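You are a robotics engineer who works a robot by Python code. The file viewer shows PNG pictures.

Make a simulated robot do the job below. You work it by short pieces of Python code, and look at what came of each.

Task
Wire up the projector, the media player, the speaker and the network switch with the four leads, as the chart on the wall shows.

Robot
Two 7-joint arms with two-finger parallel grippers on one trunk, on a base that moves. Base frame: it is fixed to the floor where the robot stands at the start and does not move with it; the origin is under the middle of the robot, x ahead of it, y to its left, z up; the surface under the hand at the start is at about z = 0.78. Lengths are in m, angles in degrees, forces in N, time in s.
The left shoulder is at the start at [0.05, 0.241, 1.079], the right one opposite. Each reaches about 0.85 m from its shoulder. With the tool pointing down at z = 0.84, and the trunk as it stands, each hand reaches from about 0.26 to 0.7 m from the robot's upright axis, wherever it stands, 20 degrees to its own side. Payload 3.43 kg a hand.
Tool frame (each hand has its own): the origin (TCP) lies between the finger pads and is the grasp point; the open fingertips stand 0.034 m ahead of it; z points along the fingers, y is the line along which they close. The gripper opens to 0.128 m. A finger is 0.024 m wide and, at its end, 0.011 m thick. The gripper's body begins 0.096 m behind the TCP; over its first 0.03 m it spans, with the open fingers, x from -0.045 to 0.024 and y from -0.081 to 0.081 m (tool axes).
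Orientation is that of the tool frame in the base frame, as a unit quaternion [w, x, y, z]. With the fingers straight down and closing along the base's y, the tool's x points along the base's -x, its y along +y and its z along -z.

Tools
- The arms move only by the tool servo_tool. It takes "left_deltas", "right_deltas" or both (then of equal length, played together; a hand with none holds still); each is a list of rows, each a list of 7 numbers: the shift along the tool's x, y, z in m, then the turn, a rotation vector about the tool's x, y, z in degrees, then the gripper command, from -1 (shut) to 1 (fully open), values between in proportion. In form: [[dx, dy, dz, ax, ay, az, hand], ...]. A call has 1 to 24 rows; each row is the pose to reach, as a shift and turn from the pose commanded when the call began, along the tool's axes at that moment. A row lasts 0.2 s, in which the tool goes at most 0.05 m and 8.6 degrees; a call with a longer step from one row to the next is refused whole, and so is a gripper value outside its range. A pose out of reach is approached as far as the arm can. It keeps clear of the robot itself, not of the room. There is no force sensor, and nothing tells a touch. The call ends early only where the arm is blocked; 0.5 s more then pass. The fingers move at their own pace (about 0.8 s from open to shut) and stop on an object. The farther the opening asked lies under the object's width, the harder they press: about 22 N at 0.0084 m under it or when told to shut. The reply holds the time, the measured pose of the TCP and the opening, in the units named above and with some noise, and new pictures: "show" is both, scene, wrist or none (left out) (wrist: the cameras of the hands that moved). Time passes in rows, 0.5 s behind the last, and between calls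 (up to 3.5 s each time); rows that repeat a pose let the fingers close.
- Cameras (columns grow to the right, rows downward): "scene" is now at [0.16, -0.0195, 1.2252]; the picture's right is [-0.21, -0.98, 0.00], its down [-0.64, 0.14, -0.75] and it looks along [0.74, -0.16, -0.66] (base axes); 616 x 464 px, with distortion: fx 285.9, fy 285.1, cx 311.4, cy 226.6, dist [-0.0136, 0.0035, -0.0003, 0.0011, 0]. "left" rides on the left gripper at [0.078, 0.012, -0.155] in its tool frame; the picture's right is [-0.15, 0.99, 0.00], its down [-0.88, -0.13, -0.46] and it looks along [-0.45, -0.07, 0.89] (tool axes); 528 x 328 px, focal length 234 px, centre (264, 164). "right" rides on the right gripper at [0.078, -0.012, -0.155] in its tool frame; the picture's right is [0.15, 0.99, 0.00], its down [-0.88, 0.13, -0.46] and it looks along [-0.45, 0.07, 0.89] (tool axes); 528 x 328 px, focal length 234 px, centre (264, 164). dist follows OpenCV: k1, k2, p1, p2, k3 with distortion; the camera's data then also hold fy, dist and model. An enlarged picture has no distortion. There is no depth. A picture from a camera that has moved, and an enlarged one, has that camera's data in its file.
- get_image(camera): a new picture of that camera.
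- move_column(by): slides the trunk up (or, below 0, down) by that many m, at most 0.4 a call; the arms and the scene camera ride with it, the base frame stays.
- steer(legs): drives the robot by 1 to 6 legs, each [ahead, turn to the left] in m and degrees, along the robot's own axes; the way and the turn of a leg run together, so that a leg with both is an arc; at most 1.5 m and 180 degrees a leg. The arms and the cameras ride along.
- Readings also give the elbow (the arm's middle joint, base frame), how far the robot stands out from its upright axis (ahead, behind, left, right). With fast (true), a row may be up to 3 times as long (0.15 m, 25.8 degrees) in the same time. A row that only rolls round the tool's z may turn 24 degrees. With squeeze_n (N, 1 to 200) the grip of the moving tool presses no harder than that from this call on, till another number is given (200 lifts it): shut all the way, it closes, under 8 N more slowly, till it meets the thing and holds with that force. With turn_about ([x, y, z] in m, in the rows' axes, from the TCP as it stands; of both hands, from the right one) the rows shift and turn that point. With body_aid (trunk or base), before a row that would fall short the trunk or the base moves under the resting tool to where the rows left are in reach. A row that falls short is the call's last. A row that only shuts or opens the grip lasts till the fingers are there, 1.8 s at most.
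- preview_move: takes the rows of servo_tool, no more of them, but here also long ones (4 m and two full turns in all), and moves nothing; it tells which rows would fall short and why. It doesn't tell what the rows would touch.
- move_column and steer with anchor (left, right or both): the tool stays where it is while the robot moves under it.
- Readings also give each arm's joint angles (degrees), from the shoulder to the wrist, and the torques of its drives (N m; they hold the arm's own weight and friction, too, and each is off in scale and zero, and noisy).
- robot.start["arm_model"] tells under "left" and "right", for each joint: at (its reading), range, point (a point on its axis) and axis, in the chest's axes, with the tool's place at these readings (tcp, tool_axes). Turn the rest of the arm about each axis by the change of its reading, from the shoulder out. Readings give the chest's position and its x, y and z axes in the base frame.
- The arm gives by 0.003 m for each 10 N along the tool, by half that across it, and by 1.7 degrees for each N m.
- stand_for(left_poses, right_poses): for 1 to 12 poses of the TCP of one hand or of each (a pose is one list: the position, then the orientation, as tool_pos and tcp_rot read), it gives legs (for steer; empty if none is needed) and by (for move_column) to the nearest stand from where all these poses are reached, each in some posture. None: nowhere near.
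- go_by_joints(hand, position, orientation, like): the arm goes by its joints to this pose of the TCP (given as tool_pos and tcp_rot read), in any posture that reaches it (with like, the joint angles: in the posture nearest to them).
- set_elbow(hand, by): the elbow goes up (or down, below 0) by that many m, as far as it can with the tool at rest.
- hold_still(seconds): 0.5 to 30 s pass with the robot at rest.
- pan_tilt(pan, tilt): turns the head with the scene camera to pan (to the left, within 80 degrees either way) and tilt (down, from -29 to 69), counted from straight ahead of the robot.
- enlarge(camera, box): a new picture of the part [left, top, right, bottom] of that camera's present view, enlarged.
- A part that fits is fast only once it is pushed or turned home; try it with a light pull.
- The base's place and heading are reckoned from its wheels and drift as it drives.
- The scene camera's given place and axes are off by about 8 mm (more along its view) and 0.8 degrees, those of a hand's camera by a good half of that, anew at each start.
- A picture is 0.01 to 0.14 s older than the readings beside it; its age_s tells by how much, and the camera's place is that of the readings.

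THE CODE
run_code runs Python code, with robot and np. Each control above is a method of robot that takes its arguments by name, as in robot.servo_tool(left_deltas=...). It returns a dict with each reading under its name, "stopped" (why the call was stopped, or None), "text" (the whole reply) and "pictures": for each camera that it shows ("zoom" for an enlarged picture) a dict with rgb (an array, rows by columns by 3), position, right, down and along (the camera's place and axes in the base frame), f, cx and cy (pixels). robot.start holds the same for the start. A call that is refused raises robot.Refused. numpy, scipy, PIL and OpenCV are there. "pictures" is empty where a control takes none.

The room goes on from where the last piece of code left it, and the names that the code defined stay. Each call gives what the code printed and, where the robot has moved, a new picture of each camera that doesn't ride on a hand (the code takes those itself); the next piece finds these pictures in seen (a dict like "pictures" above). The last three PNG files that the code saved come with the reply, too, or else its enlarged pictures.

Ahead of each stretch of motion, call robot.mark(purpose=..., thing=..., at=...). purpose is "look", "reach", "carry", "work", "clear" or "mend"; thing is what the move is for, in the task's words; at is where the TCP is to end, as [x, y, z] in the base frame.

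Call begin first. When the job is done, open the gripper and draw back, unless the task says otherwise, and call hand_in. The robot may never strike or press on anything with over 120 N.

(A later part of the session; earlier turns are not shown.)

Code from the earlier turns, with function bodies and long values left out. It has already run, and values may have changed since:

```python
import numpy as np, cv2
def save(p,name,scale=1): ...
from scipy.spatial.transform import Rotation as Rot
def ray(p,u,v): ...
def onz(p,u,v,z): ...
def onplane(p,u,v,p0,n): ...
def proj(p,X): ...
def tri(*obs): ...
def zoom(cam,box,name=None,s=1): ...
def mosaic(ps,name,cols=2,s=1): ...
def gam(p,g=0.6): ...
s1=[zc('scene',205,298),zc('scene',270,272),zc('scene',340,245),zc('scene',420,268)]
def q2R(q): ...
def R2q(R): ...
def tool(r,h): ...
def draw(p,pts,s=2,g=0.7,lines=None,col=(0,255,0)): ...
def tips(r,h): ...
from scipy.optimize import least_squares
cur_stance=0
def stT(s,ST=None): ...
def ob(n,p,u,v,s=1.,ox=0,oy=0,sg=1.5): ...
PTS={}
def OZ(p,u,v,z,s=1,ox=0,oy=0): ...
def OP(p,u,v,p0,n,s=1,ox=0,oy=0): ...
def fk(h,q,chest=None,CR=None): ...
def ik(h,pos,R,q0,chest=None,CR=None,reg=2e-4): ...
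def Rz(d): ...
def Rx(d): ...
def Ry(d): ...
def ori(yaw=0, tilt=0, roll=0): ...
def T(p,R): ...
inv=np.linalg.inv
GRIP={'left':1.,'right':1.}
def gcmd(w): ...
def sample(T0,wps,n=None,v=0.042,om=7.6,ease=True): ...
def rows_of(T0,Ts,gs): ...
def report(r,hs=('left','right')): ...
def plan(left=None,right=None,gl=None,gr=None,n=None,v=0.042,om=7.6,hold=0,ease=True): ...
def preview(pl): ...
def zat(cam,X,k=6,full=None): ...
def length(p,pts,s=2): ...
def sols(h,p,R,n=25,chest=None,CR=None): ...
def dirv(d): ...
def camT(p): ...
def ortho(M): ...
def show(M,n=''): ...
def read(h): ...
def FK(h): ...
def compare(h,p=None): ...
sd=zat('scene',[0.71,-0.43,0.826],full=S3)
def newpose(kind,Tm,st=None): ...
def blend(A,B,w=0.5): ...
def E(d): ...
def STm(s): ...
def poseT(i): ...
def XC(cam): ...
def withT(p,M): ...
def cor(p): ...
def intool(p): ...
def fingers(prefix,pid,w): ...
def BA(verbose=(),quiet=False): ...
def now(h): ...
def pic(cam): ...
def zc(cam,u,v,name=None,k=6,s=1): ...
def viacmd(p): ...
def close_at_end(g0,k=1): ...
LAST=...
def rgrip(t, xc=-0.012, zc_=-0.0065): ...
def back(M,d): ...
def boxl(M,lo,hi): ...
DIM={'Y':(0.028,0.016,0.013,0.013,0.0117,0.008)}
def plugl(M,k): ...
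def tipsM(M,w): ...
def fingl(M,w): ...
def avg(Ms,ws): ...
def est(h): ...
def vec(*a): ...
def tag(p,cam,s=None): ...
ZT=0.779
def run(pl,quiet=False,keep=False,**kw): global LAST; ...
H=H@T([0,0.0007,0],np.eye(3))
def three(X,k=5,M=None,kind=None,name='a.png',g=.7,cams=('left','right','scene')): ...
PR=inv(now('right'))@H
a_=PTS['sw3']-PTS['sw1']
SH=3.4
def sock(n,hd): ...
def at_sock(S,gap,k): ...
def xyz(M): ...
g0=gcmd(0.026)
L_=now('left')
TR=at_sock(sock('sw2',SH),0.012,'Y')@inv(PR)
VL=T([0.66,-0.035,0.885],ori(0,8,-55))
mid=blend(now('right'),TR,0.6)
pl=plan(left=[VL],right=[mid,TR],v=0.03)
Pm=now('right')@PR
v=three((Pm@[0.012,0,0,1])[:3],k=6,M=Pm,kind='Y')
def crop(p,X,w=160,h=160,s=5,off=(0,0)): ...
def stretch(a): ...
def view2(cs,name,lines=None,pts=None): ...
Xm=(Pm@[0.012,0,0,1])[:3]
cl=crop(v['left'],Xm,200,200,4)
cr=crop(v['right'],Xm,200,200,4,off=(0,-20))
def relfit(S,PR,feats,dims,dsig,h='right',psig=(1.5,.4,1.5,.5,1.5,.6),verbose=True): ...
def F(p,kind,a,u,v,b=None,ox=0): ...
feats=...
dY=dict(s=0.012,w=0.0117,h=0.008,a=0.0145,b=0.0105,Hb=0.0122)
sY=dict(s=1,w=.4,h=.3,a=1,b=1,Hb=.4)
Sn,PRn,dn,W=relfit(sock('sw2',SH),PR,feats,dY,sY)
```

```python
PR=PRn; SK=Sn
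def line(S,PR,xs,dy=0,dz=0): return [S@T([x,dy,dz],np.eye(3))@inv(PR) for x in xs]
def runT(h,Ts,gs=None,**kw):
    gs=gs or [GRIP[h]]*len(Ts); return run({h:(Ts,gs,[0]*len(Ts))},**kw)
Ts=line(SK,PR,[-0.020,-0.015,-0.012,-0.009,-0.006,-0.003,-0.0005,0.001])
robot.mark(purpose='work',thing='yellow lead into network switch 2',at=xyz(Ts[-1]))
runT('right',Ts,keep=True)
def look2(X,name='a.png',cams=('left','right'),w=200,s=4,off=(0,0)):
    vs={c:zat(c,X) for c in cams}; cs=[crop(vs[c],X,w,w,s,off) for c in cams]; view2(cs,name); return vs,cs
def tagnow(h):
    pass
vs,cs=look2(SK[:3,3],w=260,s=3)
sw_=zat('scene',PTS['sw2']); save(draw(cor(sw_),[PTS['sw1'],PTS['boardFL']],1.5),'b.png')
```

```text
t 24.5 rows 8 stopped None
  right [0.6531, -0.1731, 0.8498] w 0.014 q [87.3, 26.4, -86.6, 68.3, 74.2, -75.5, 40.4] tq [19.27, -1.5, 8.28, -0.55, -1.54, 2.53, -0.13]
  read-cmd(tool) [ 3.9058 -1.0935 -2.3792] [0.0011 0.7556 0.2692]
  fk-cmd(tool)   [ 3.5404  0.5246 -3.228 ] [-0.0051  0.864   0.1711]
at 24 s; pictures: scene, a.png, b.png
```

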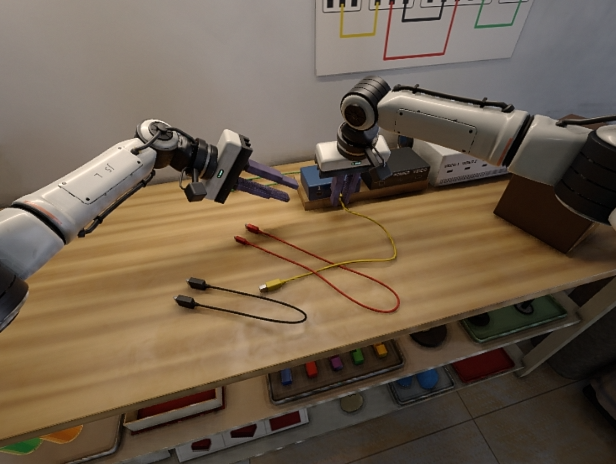

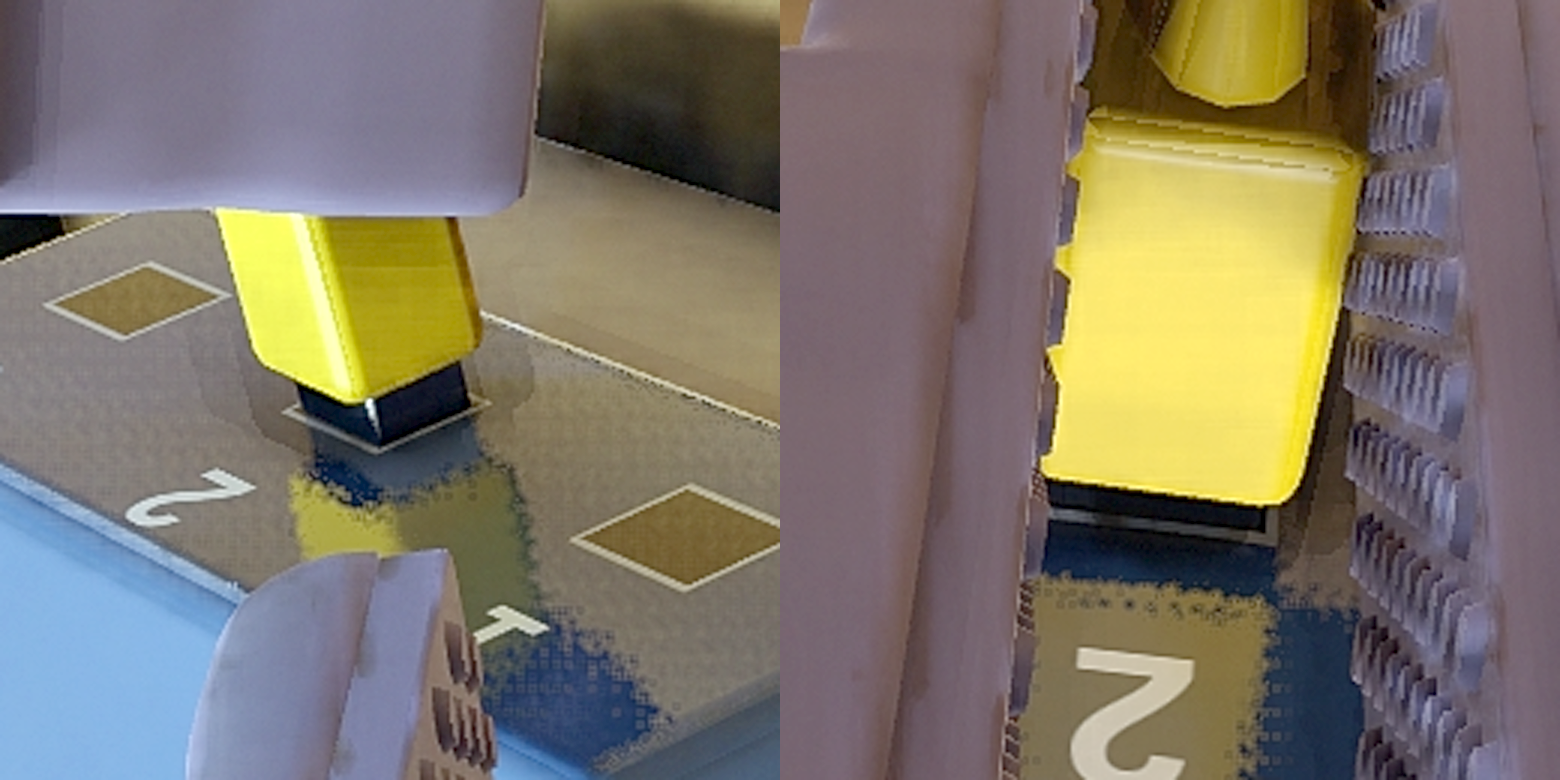

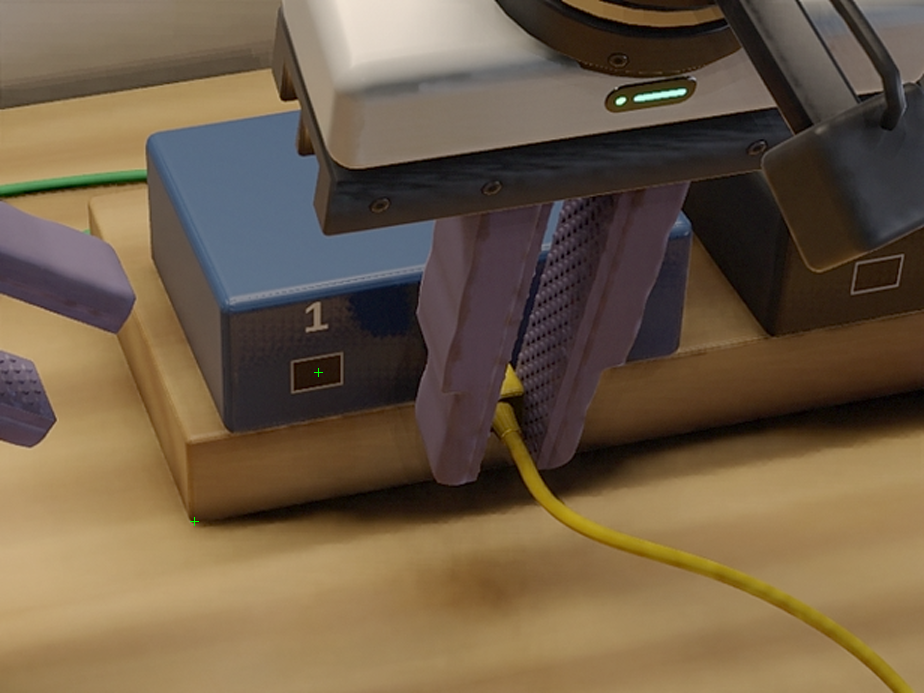

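```python
def jac(h,q):
    p,R,_=fk(h,q); J=np.zeros((6,7))
    for i in range(7):
        d=np.array(q,float); d[i]+=0.01; p2,R2,_=fk(h,d); J[:3,i]=(p2-p)/np.radians(.01); J[3:,i]=Rot.from_matrix(R2@R.T).as_rotvec()/np.radians(.01)
    return J
def force(h,t0,at=(0,0,0.03)):
    q=LAST[h+'_joint angles']; J=jac(h,q); r=fk(h,q)[1]@np.array(at); Jp=J[:3]+np.cross(J[3:].T,r).T
    w=np.array([.3,.3,.5,.5,3,3,3]); return np.linalg.lstsq(Jp.T*w[:,None],(np.array(LAST[h+'_joint torques'])-t0)*w,rcond=None)[0]
tq0=np.array([18.6,-0.67,7.4,0.7,-0.33,0.12,-0.01]); print('F',force('right',tq0))
def where(S,PR,h='right'):
    M=inv(S)@STm(cur_stance)@avg([FK(h),read(h)],[.75,.25])@PR; print('plug in socket frame',(M[:3,3]*1000).round(2),np.degrees(Rot.from_matrix(M[:3,:3]).as_rotvec()).round(2))
where(SK,PR)
runT('right',line(SK,PR,[0.003,0.005],dz=-0.0006),keep=True)
print('F',force('right',tq0)); where(SK,PR)
vs,cs=look2(SK[:3,3],w=260,s=3)
```

```text
F [11.7857  2.8939 -3.5769]
plug in socket frame [-3.8   0.06  0.99] [ 0.08  0.84 -0.18]
t 25.1 rows 2 stopped None
  right [0.6572, -0.1706, 0.8513] w 0.014 q [87.2, 25.7, -86.5, 66.7, 74.4, -75.3, 39.5] tq [19.35, -1.06, 8.44, -0.71, -1.62, 2.73, -0.13]
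  read-cmd(tool) [ 2.9391  1.1625 -4.2548] [-0.1146  0.8654  0.2908]
  fk-cmd(tool)   [ 3.7145  0.2924 -2.9698] [-0.059   0.9643  0.1955]
F [12.6913  2.9762 -3.6921]
plug in socket frame [0.17 0.48 0.63] [ 0.15  0.94 -0.18]
at 25 s; pictures: scene, a.png
```

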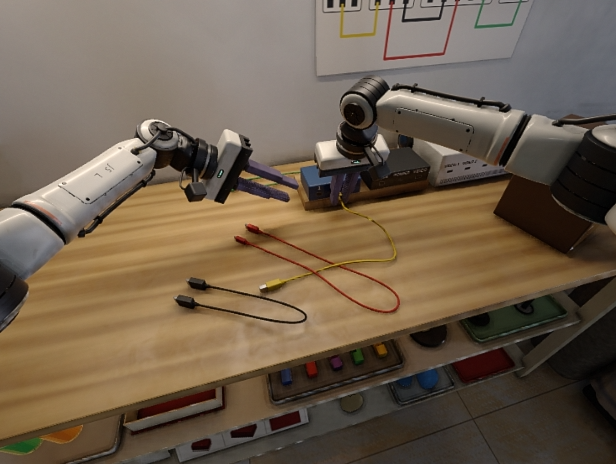

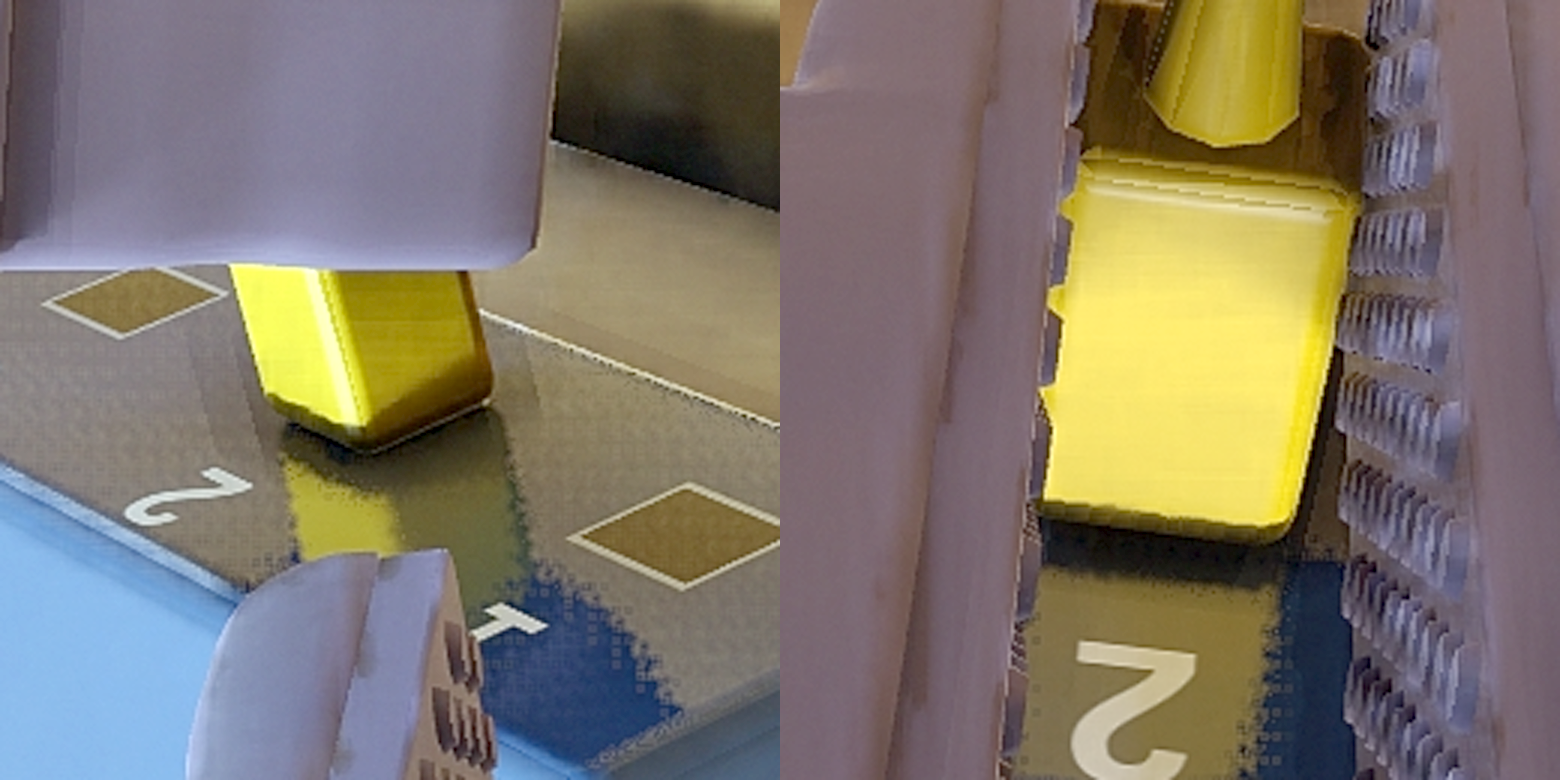

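```python
runT('right',line(SK,PR,[0.007],dz=-0.0006),keep=True,quiet=True)
print('F',force('right',tq0)); where(SK,PR)
runT('right',line(SK,PR,[0.001,-0.0016],dy=0.0003,dz=0.0003),keep=True,quiet=True)
print('F',force('right',tq0)); where(SK,PR)
vs,cs=look2(SK[:3,3],w=260,s=3)
```

```text
t 25.4 rows 1 stopped None
  right [0.6573, -0.1706, 0.8514] w 0.014 q [87.2, 25.6, -86.4, 66.3, 74.5, -75.4, 39.2] tq [20.05, -1.3, 8.79, -1.12, -1.91, 3.11, -0.12]
F [14.5096  3.0411 -3.344 ]
plug in socket frame [ 0.43 -0.19  0.96] [ 0.12  1.04 -0.18]
t 26.0 rows 2 stopped None
  right [0.657, -0.1706, 0.8508] w 0.014 q [87.1, 26.5, -86.4, 68.5, 73.5, -75.0, 40.7] tq [17.64, -1.52, 7.63, 2.08, 0.61, 0.12, -0.09]
F [-2.5841  2.5773 -0.2415]
plug in socket frame [0.76 0.27 0.47] [ 0.11  0.25 -0.23]
at 26 s; pictures: scene, a.png
```

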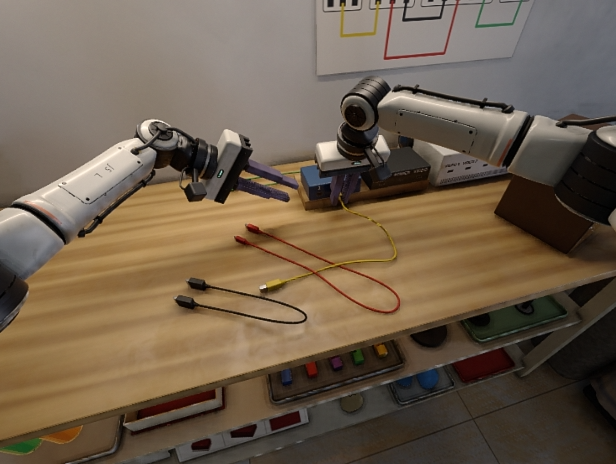

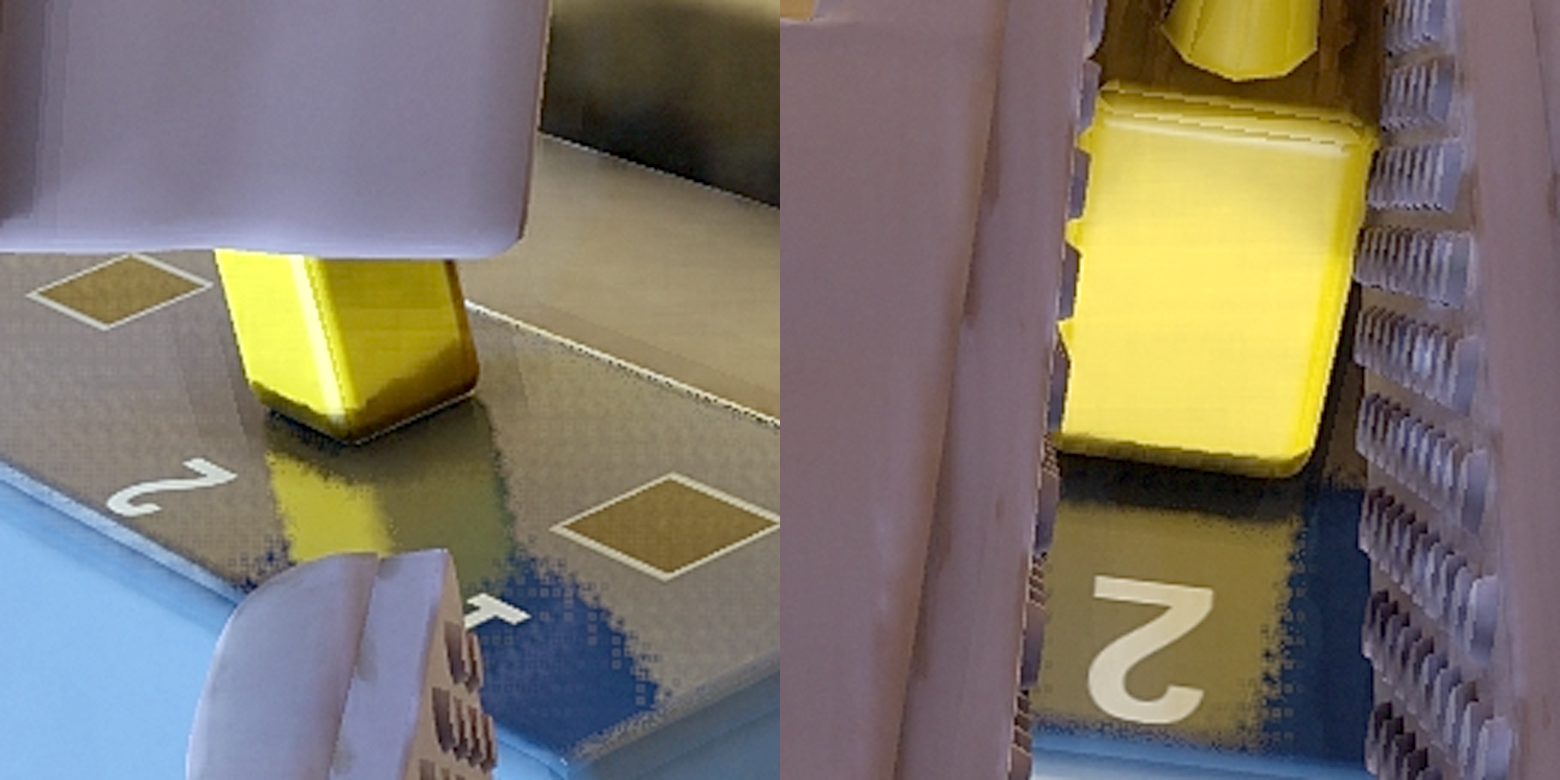

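```python
def release(h,w,d=0.05,M=None):
    M=STm(cur_stance)@est(h) if M is None else M; g=gcmd(w)
    return [M,M,back(M,d*.4),back(M,d)],[g]*4
DIM['C']=(0.026,0.012,0.0085,0.0075,0.0083,0.0026)
gC=PTS['RC']+dirv(52)*0.016
H2=T([0.57,-0.19,0.88],Rz(10)@Rx(45))
Wr=back(H2@rgrip(20),0.05)
Ts,gs=release('right',0.025)
robot.mark(purpose='clear',thing='yellow lead in network switch 2',at=xyz(Ts[-1]))
runT('right',Ts,gs,quiet=True)
robot.mark(purpose='reach',thing='red lead, small plug',at=[float(gC[0]),float(gC[1]),0.815])
HL=T([gC[0],gC[1],0.865],ori(52))
mid=blend(now('left'),HL,0.5); mid[2,3]+=0.015
pl=plan(left=[mid,HL],right=[Wr],gl=gcmd(0.023),gr=gcmd(0.030))
preview(pl); run(pl)
L4=pic('left'); lc=zat('left',PTS['RC'],full=L4); save(draw(cor(lc),[PTS['RC'],PTS['RA']],2),'a.png'); save(L4,'b.png',2)
save(zat('scene',PTS['sw2']),'c.png')
```

```text
t 27.3 rows 4 stopped None
  right [0.6419, -0.1728, 0.8969] w 0.0252 q [90.8, 28.8, -84.0, 73.4, 75.2, -80.6, 42.2] tq [17.68, -1.0, 7.7, 0.26, -0.24, 0.12, -0.09]
11 rows: every row is in reach
t 30.0 rows 11 stopped None
  left [0.6284, 0.0743, 0.8641] w 0.0232 q [94.9, -2.7, -101.7, 27.9, -77.3, 88.8, -97.8] tq [18.51, 1.3, 4.61, -1.66, 0.18, 0.12, -0.06]
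  read-cmd(tool) [-0.7632  0.0336  0.9   ] [-0.103  -0.0502 -0.2076]
  fk-cmd(tool)   [-0.8805 -0.0054  2.5165] [-0.0256 -0.1168 -0.2375]
  right [0.5254, -0.2459, 0.928] w 0.0301 q [70.7, 64.8, -63.1, 90.8, 119.6, -68.0, 17.3] tq [12.99, 1.98, 7.98, 0.8, 0.53, 0.3, 0.02]
  read-cmd(tool) [1.8464 0.4907 0.3266] [-0.0641 -0.2196 -0.0719]
  fk-cmd(tool)   [ 1.5852 -0.5338  1.0439] [-0.0346 -0.1026 -0.0517]
at 30 s; pictures: scene, a.png, b.png, c.png
```

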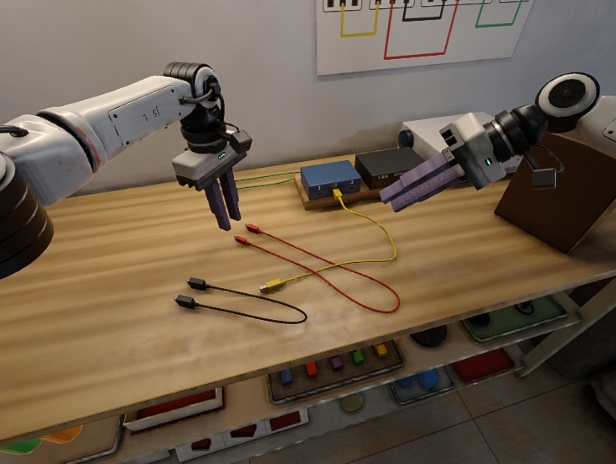

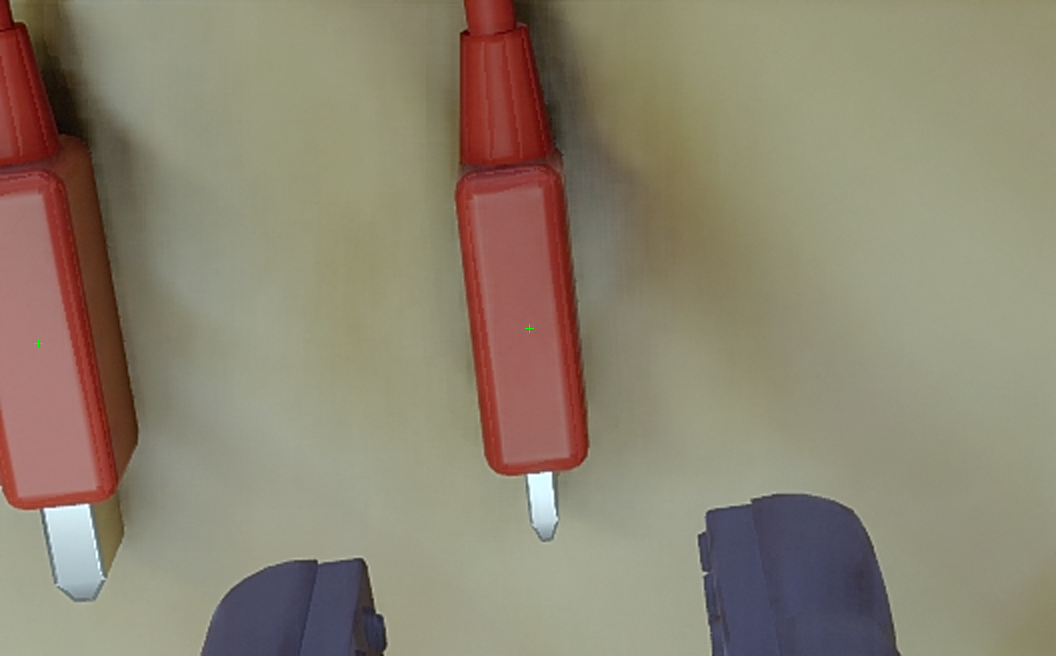

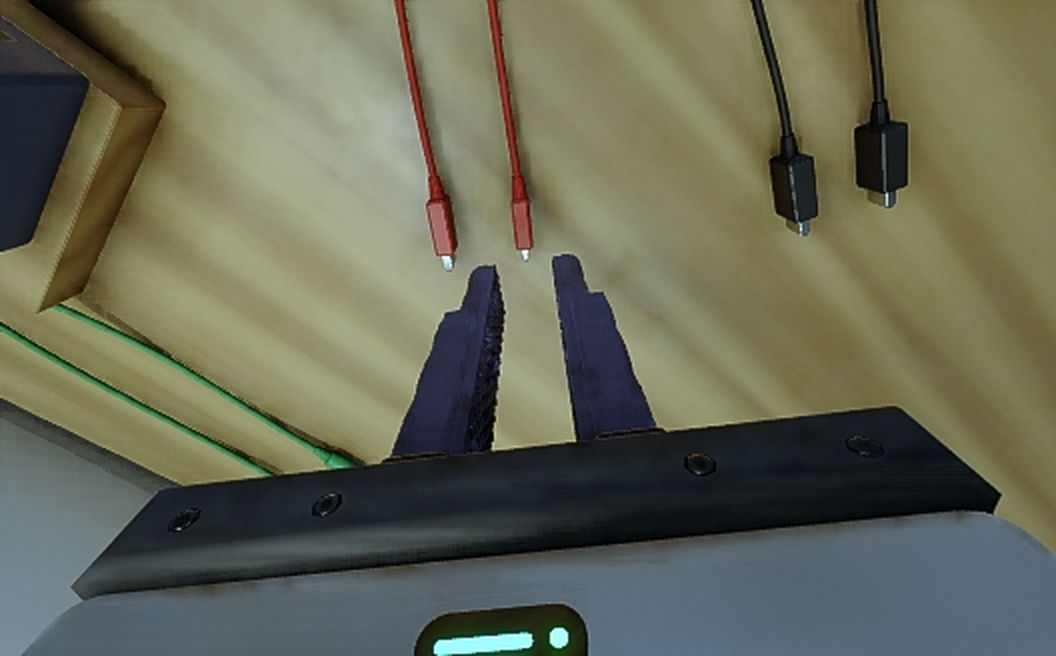

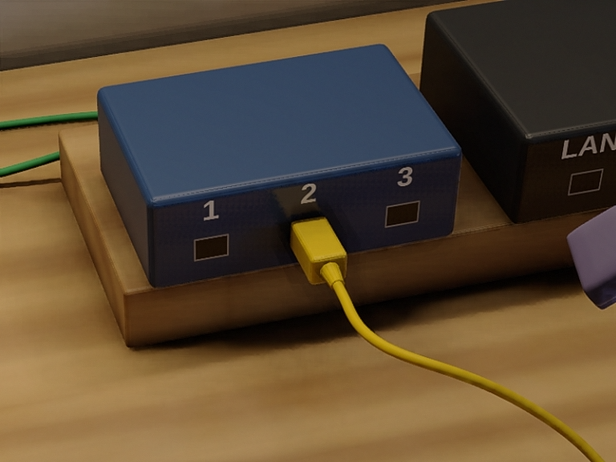

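```python
lb=zat('left',PTS['Bf']*.5+PTS['Bn']*.5,full=L4,k=5); lb2=zat('left',PTS['boardFL'],full=L4)
ob('RC',lc,523,318,2); fingers('uc',lc['pid'],0.023); ob('uc0',lc,364,558,2); ob('uc2',lc,707,511,2)
BA(['RC','uc0','uc2'])
def front_rear(p,f,r_,zt,s=2):
    c=cor(p); fr=onz(c,f[0]/s,f[1]/s,zt); rr=onz(c,r_[0]/s,r_[1]/s,zt); hd=np.degrees(np.arctan2(*(fr-rr)[1::-1]))
    Dm=now(p['cam'])@inv(poseT(p['pid'])); print(fr,rr,'len',np.linalg.norm(fr-rr),'head',hd); return (Dm@np.r_[fr,1])[:3],hd
zt=PTS['RC'][2]-0.0005
fr,hd=front_rear(lc,(540,473),(507,168),zt)
c=cor(lc); print('tip',np.linalg.norm((onz(c,546/2,541/2,zt-.002)-fr)[:2]),np.linalg.norm(onz(c,526/2,475/2,zt-.002)-onz(c,556/2,472/2,zt-.002)),np.linalg.norm(onz(c,483/2,450/2,zt)-onz(c,588/2,440/2,zt)))
mosaic([draw(cor(p),[PTS[k] for k in ('Bf','Bn','boardFL')],1.5,g=.55) for p in (lb,lb2)],'b.png')
g=fr+dirv(hd)*0.0035; g[2]=ZT+0.034+0.0025
robot.mark(purpose='reach',thing='red lead, small plug',at=[float(x) for x in g])
run(plan(left=[T(g+[0,0,0.02],ori(hd)),T(g,ori(hd))],v=0.025,hold=2,gl=close_at_end(GRIP['left'])))
v=three(fr,cams=('left','scene'))
```

```text
scene [-6.0065 -1.9164 -4.4521] [ 0.3817 -1.3279  0.2776]
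left [-0.9997  2.1875 -1.502 ] [-0.1378  0.1844 -0.141 ]
right [ 2.1287 -0.2082 -8.6806] [ 0.153  -0.5319 -0.0023]
RC [0.6179 0.0606 0.7921] [0.5 0.4 0.9] s0.8 l0.3 s0.8 l0.7 r0.3 l0.6
uc0 [0.6308 0.0578 0.8294] [0.5 0.4 0.6] l0.8
uc2 [0.6115 0.0728 0.8294] [0.5 0.4 0.6] l1.0
[0.6266 0.0708 0.7916] [0.61   0.0513 0.7916] len 0.02555174759781177 head 49.71301132643571
tip 0.007110759911737606 0.002572986660558636 0.008880454085554795
t 32.2 rows 5 stopped None
  left [0.6276, 0.0743, 0.8153] w 0.0081 q [90.4, -3.2, -102.5, 27.0, -78.7, 84.7, -100.8] tq [18.46, 1.23, 3.91, -1.28, 0.11, 0.07, 0.02]
  read-cmd(tool) [-0.1951  1.6412  0.2   ] [-0.1521  0.0558  0.0667]
  fk-cmd(tool)   [-0.5113  0.1363 -0.662 ] [-0.0099 -0.0716  0.1455]
at 32 s; pictures: scene, b.png, a.png
```

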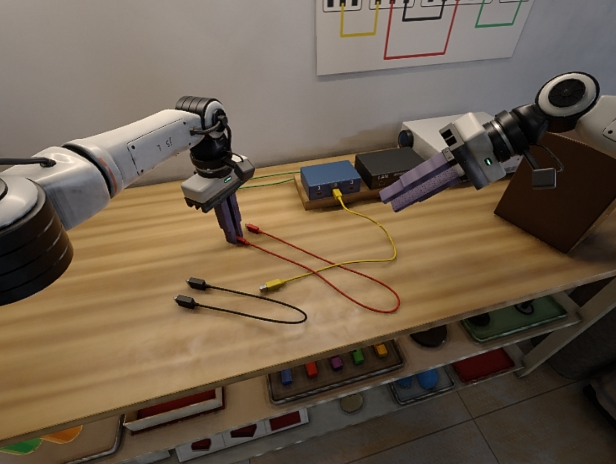

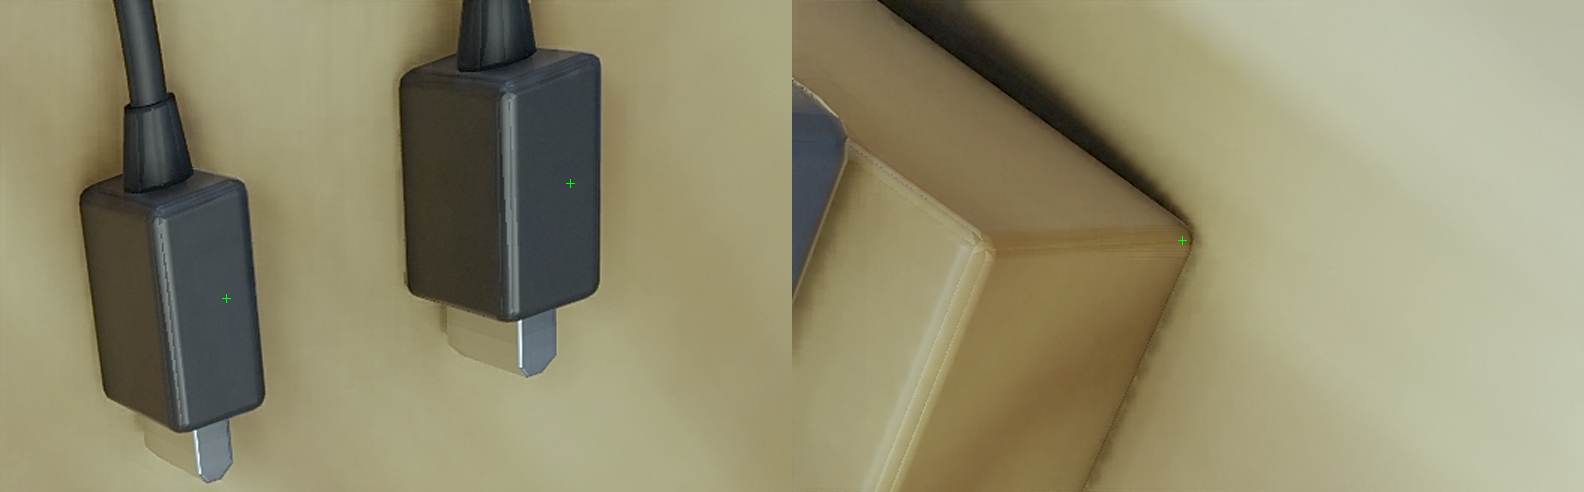

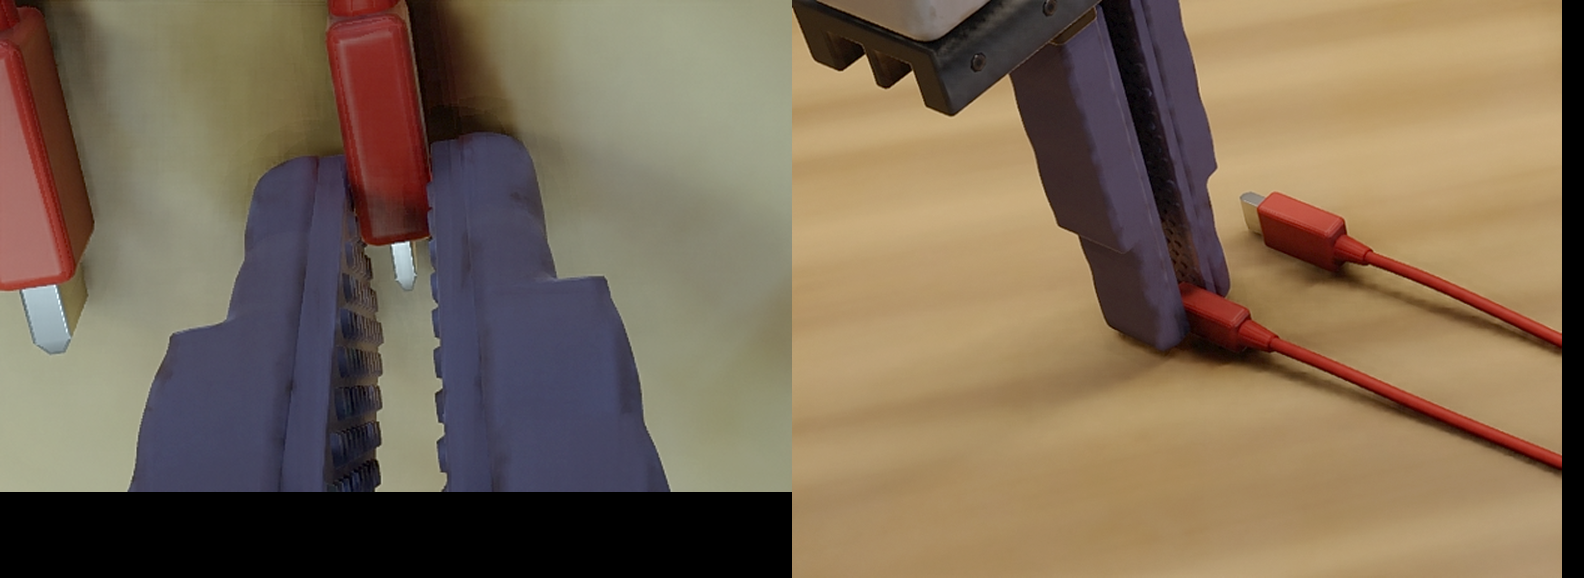

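```python
ob('Bn',lb,555,193,1.5); ob('Bf',lb,212,311,1.5)
RPL=np.array([[-1.,0,0],[0,0,-1],[0,-1,0]]).T
def inleft(p,u,v,s,ztop,W):
    zt=now('left')[2,3]-ztop; f_=onz(intool(p),u/s,v/s,zt); print('front top edge in tool',f_); return T([f_[0],0,zt+W/2-0.0005],RPL)
DIM['C']=(0.0255,0.0125,0.009,0.007,0.0083,0.0026)
PL=inleft(v['left'],398,243,1.5,0.7912,0.0125)
TLh=H2@inv(PL)
robot.mark(purpose='carry',thing='red lead, small plug (pass to right hand)',at=xyz(TLh))
L_=now('left')
m1=T(L_[:3,3]+[-0.012,-0.018,0.045],ori(hd-3,0,-3)); m2=blend(m1,TLh,0.5); m2[:3,3]+=[-0.01,0,0.025]
pl=plan(left=[m1,m2,TLh]); preview(pl); run(pl)
H=now('left')@PL
v=three(H[:3,3],k=6,M=H,kind='C')
```

```text
front top edge in tool [ 0.004  -0.0001  0.0247]
10 rows: every row is in reach
t 34.7 rows 10 stopped None
  left [0.5692, -0.1679, 0.9017] w 0.0 q [85.7, 2.9, -84.5, 60.1, -75.6, 51.6, -120.3] tq [16.57, 1.11, 8.16, 0.43, 0.47, -0.76, -0.04]
  read-cmd(tool) [ 0.9593  0.1437 -0.4249] [0.2184 0.0569 0.284 ]
  fk-cmd(tool)   [-0.0933  0.7121  0.5693] [ 0.0867 -0.0365  0.2621]
at 35 s; pictures: scene, a.png
```

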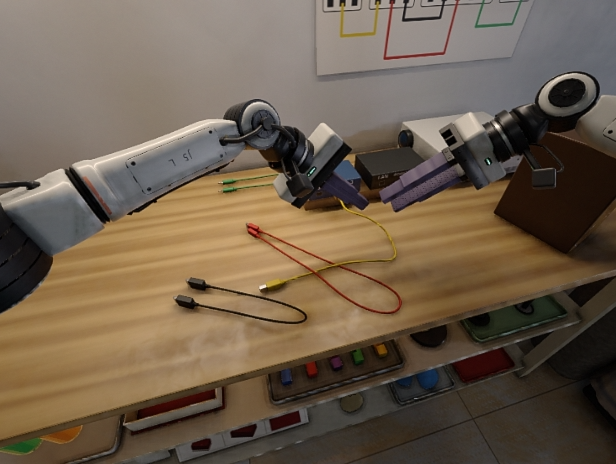

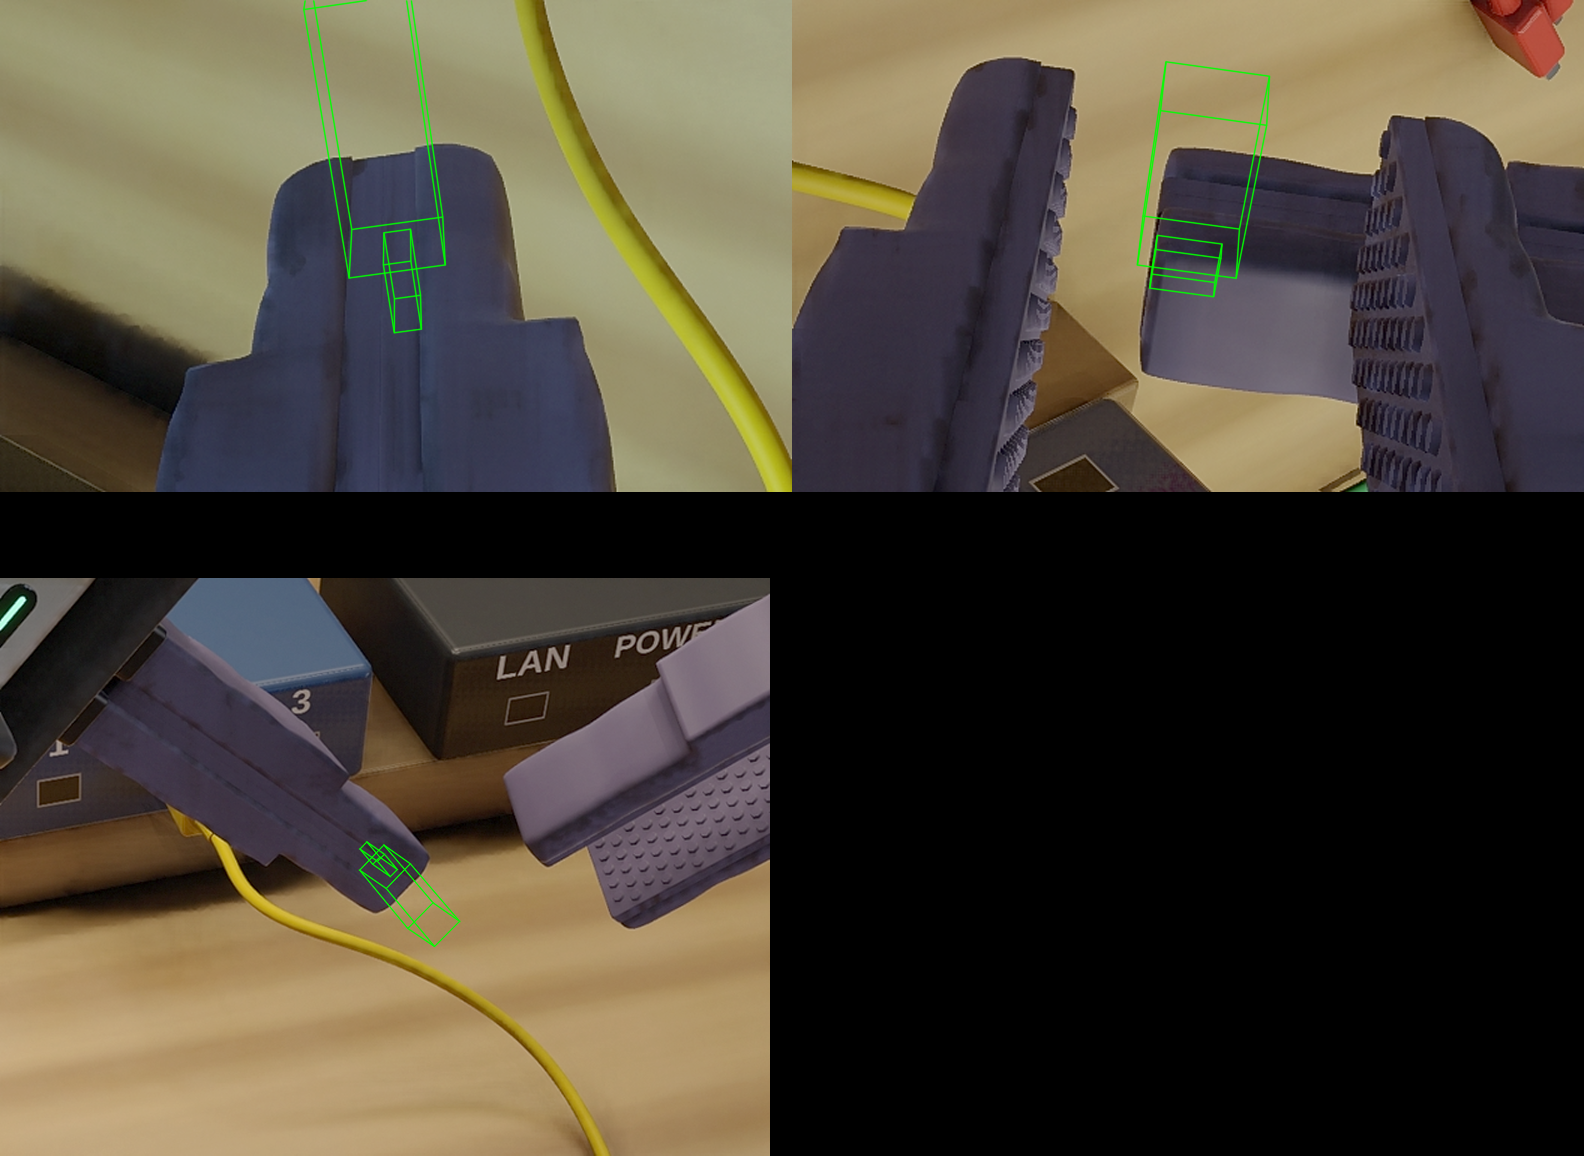

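```python
a=zat('scene',PTS['RA']); b=zat('right',PTS['RA']); c=zc('scene',320,265,k=3); d=pic('right')
mosaic([draw(cor(p),[PTS['RA'],PTS['RC']],1.5,g=.8) for p in (a,b,c,d)],'a.png')
```

```text
at 35 s; pictures: a.png
```

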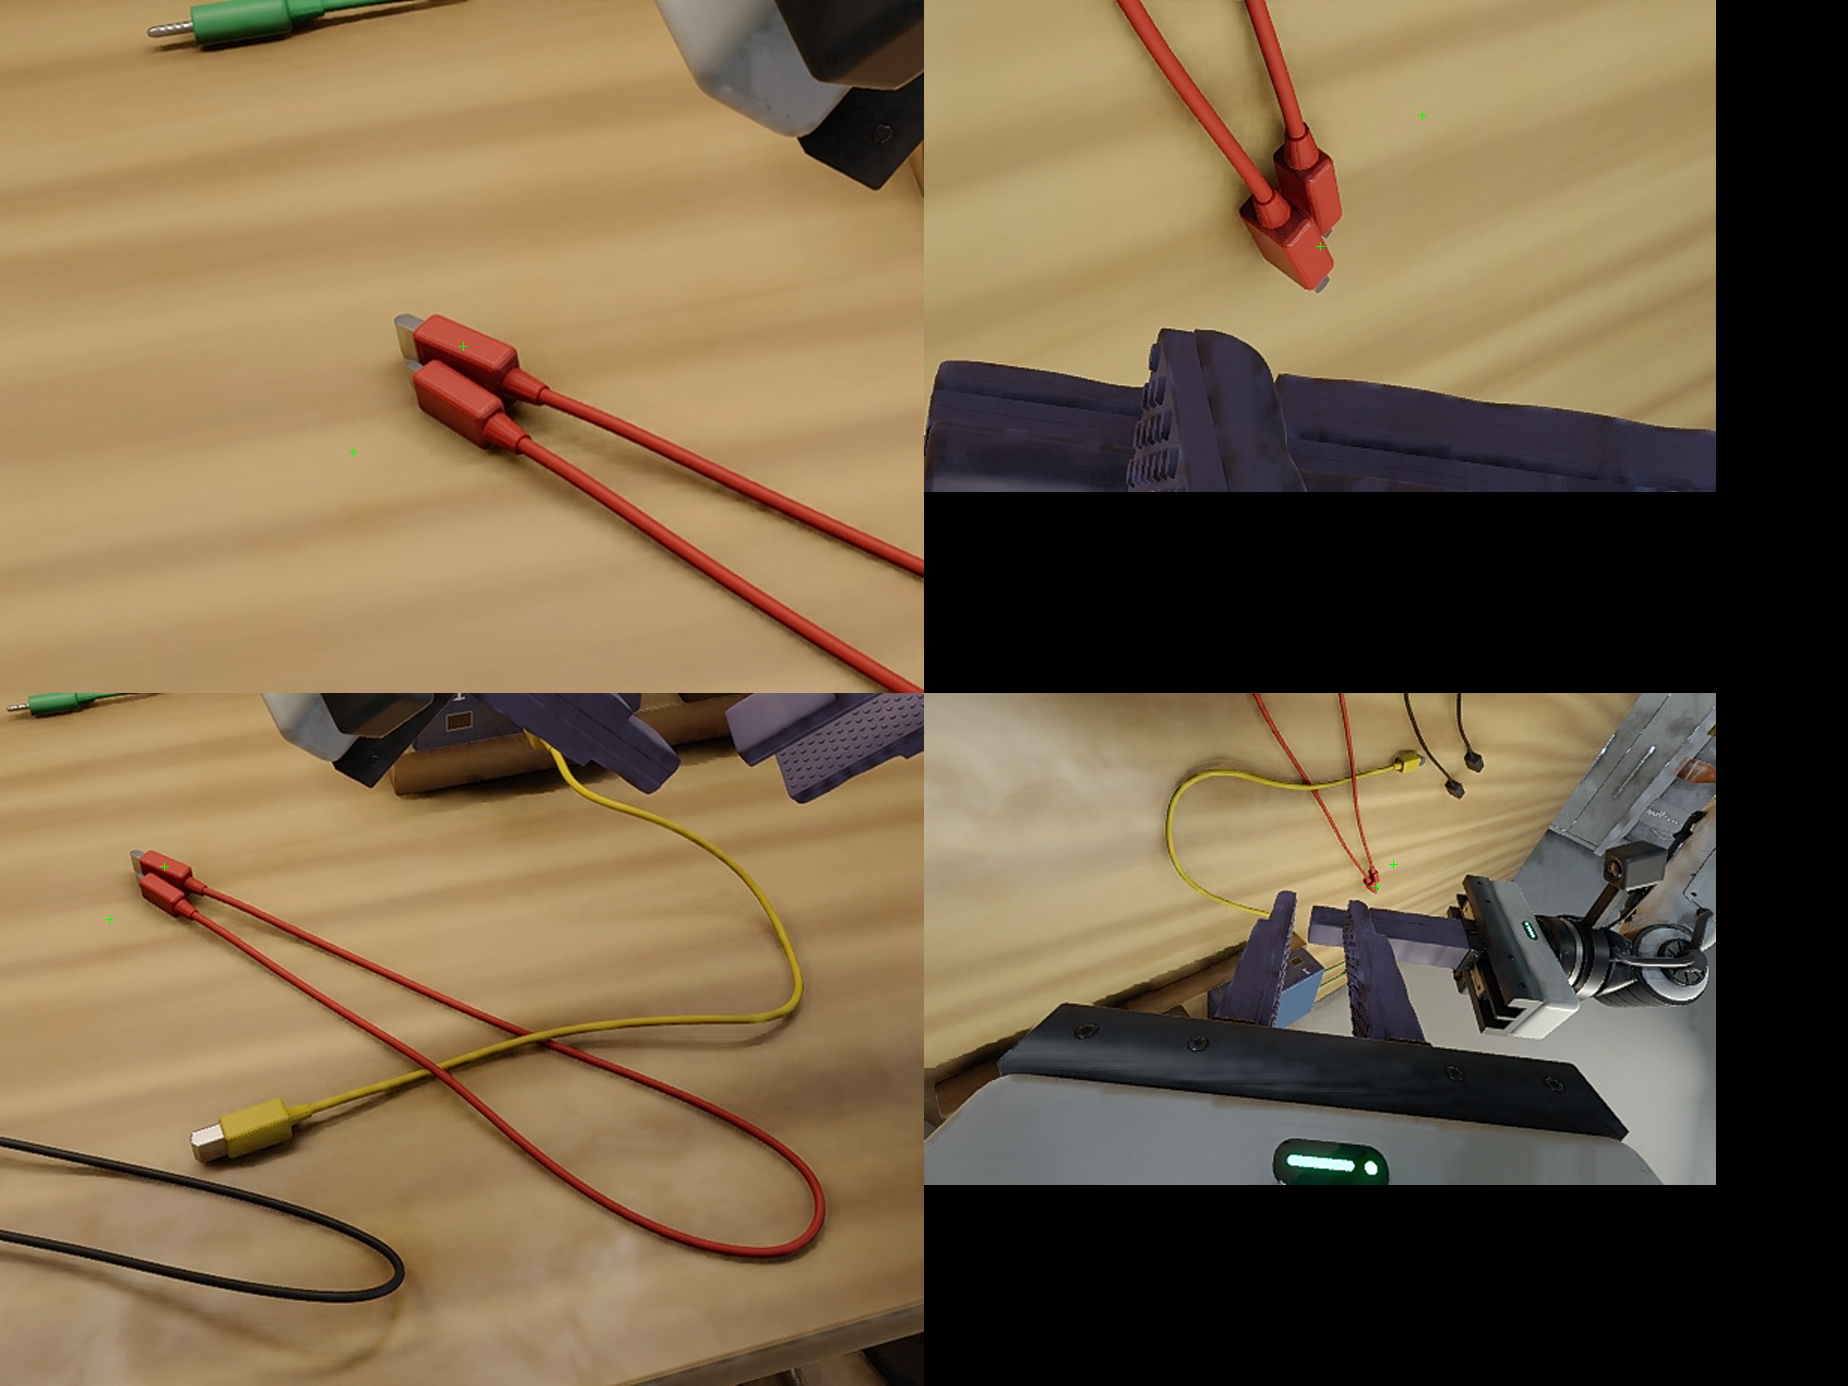

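```python
def tr2(pa,ua,pb,ub,s=1.5): 
    X,e=tri((cor(pa),ua[0]/s,ua[1]/s),(cor(pb),ub[0]/s,ub[1]/s)); print(X,np.round(np.array(e)*1000,1)); return X
At=tr2(a,(466,341),b,(1308-924,257)); Ct=tr2(a,(458,387),b,(1323-924,201))
As=tr2(a,(545,396),b,(1268-924,194)); Cs=tr2(a,(526,444),b,(1298-924,129))
As=OZ(a,545,396,ZT+.008,1.5); Cs=OZ(a,526,444,ZT+.0062,1.5); print(As,Cs)
Af=OZ(a,427,324,ZT+.016,1.5); Ar=OZ(a,506,358,ZT+.016,1.5); Cf=OZ(a,424,367,ZT+.012,1.5); Cr=OZ(a,492,408,ZT+.012,1.5)
print('A',Af,Ar,np.degrees(np.arctan2(*(Af-Ar)[1::-1]))); print('C',Cf,Cr,np.degrees(np.arctan2(*(Cf-Cr)[1::-1])))
hC=np.degrees(np.arctan2(*(Cf-Cr)[1::-1])); Fc=T(Cf,Rz(hC))
loc=lambda X:((inv(Fc)@np.r_[X,1])[:3]*1000).round(1)
print('Af',loc(Af),'Ar',loc(Ar),'As',loc(As),'Cr',loc(Cr),'Cs',loc(Cs))
for u,v_,z in [(620,431,.005),(700,468,.003),(800,513,.002),(920,563,.002)]: print('Acable',loc(OZ(a,u,v_,ZT+z,1.5)))
for u,v_,z in [(600,490,.004),(700,552,.002),(800,617,.002),(900,684,.002)]: print('Ccable',loc(OZ(a,u,v_,ZT+z,1.5)))
```

```text
[0.6493 0.0315 0.7948] [0.2 0.2]
[0.6369 0.0347 0.7909] [0.1 0.1]
[0.6317 0.0137 0.7885] [0.3 0.3]
[0.6175 0.0196 0.7862] [0. 0.]
[0.6329 0.0138 0.787 ] [0.6186 0.0197 0.7852]
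A [0.6574 0.0409 0.795 ] [0.6402 0.0219 0.795 ] 47.86145565645318
C [0.6458 0.0427 0.791 ] [0.6271 0.0267 0.791 ] 40.55087434419855
Af [ 7.6 -8.9  4. ] Ar [-17.8 -12.2   4. ] As [-28.6 -13.6  -4. ] Cr [-24.6   0.   -0. ] Cs [-35.6   0.2  -5.8]
Acable [-50. -18.  -7.]
Acable [-73.3 -21.9  -9. ]
Acable [-102.3  -25.9  -10. ]
Acable [-135.8  -30.9  -10. ]
Ccable [-59.7  -0.9  -8. ]
Ccable [-91.7  -1.9 -10. ]
Ccable [-124.3   -0.9  -10. ]
Ccable [-155.6    0.5  -10. ]
at 35 s; pictures: none, as the robot has not moved
```

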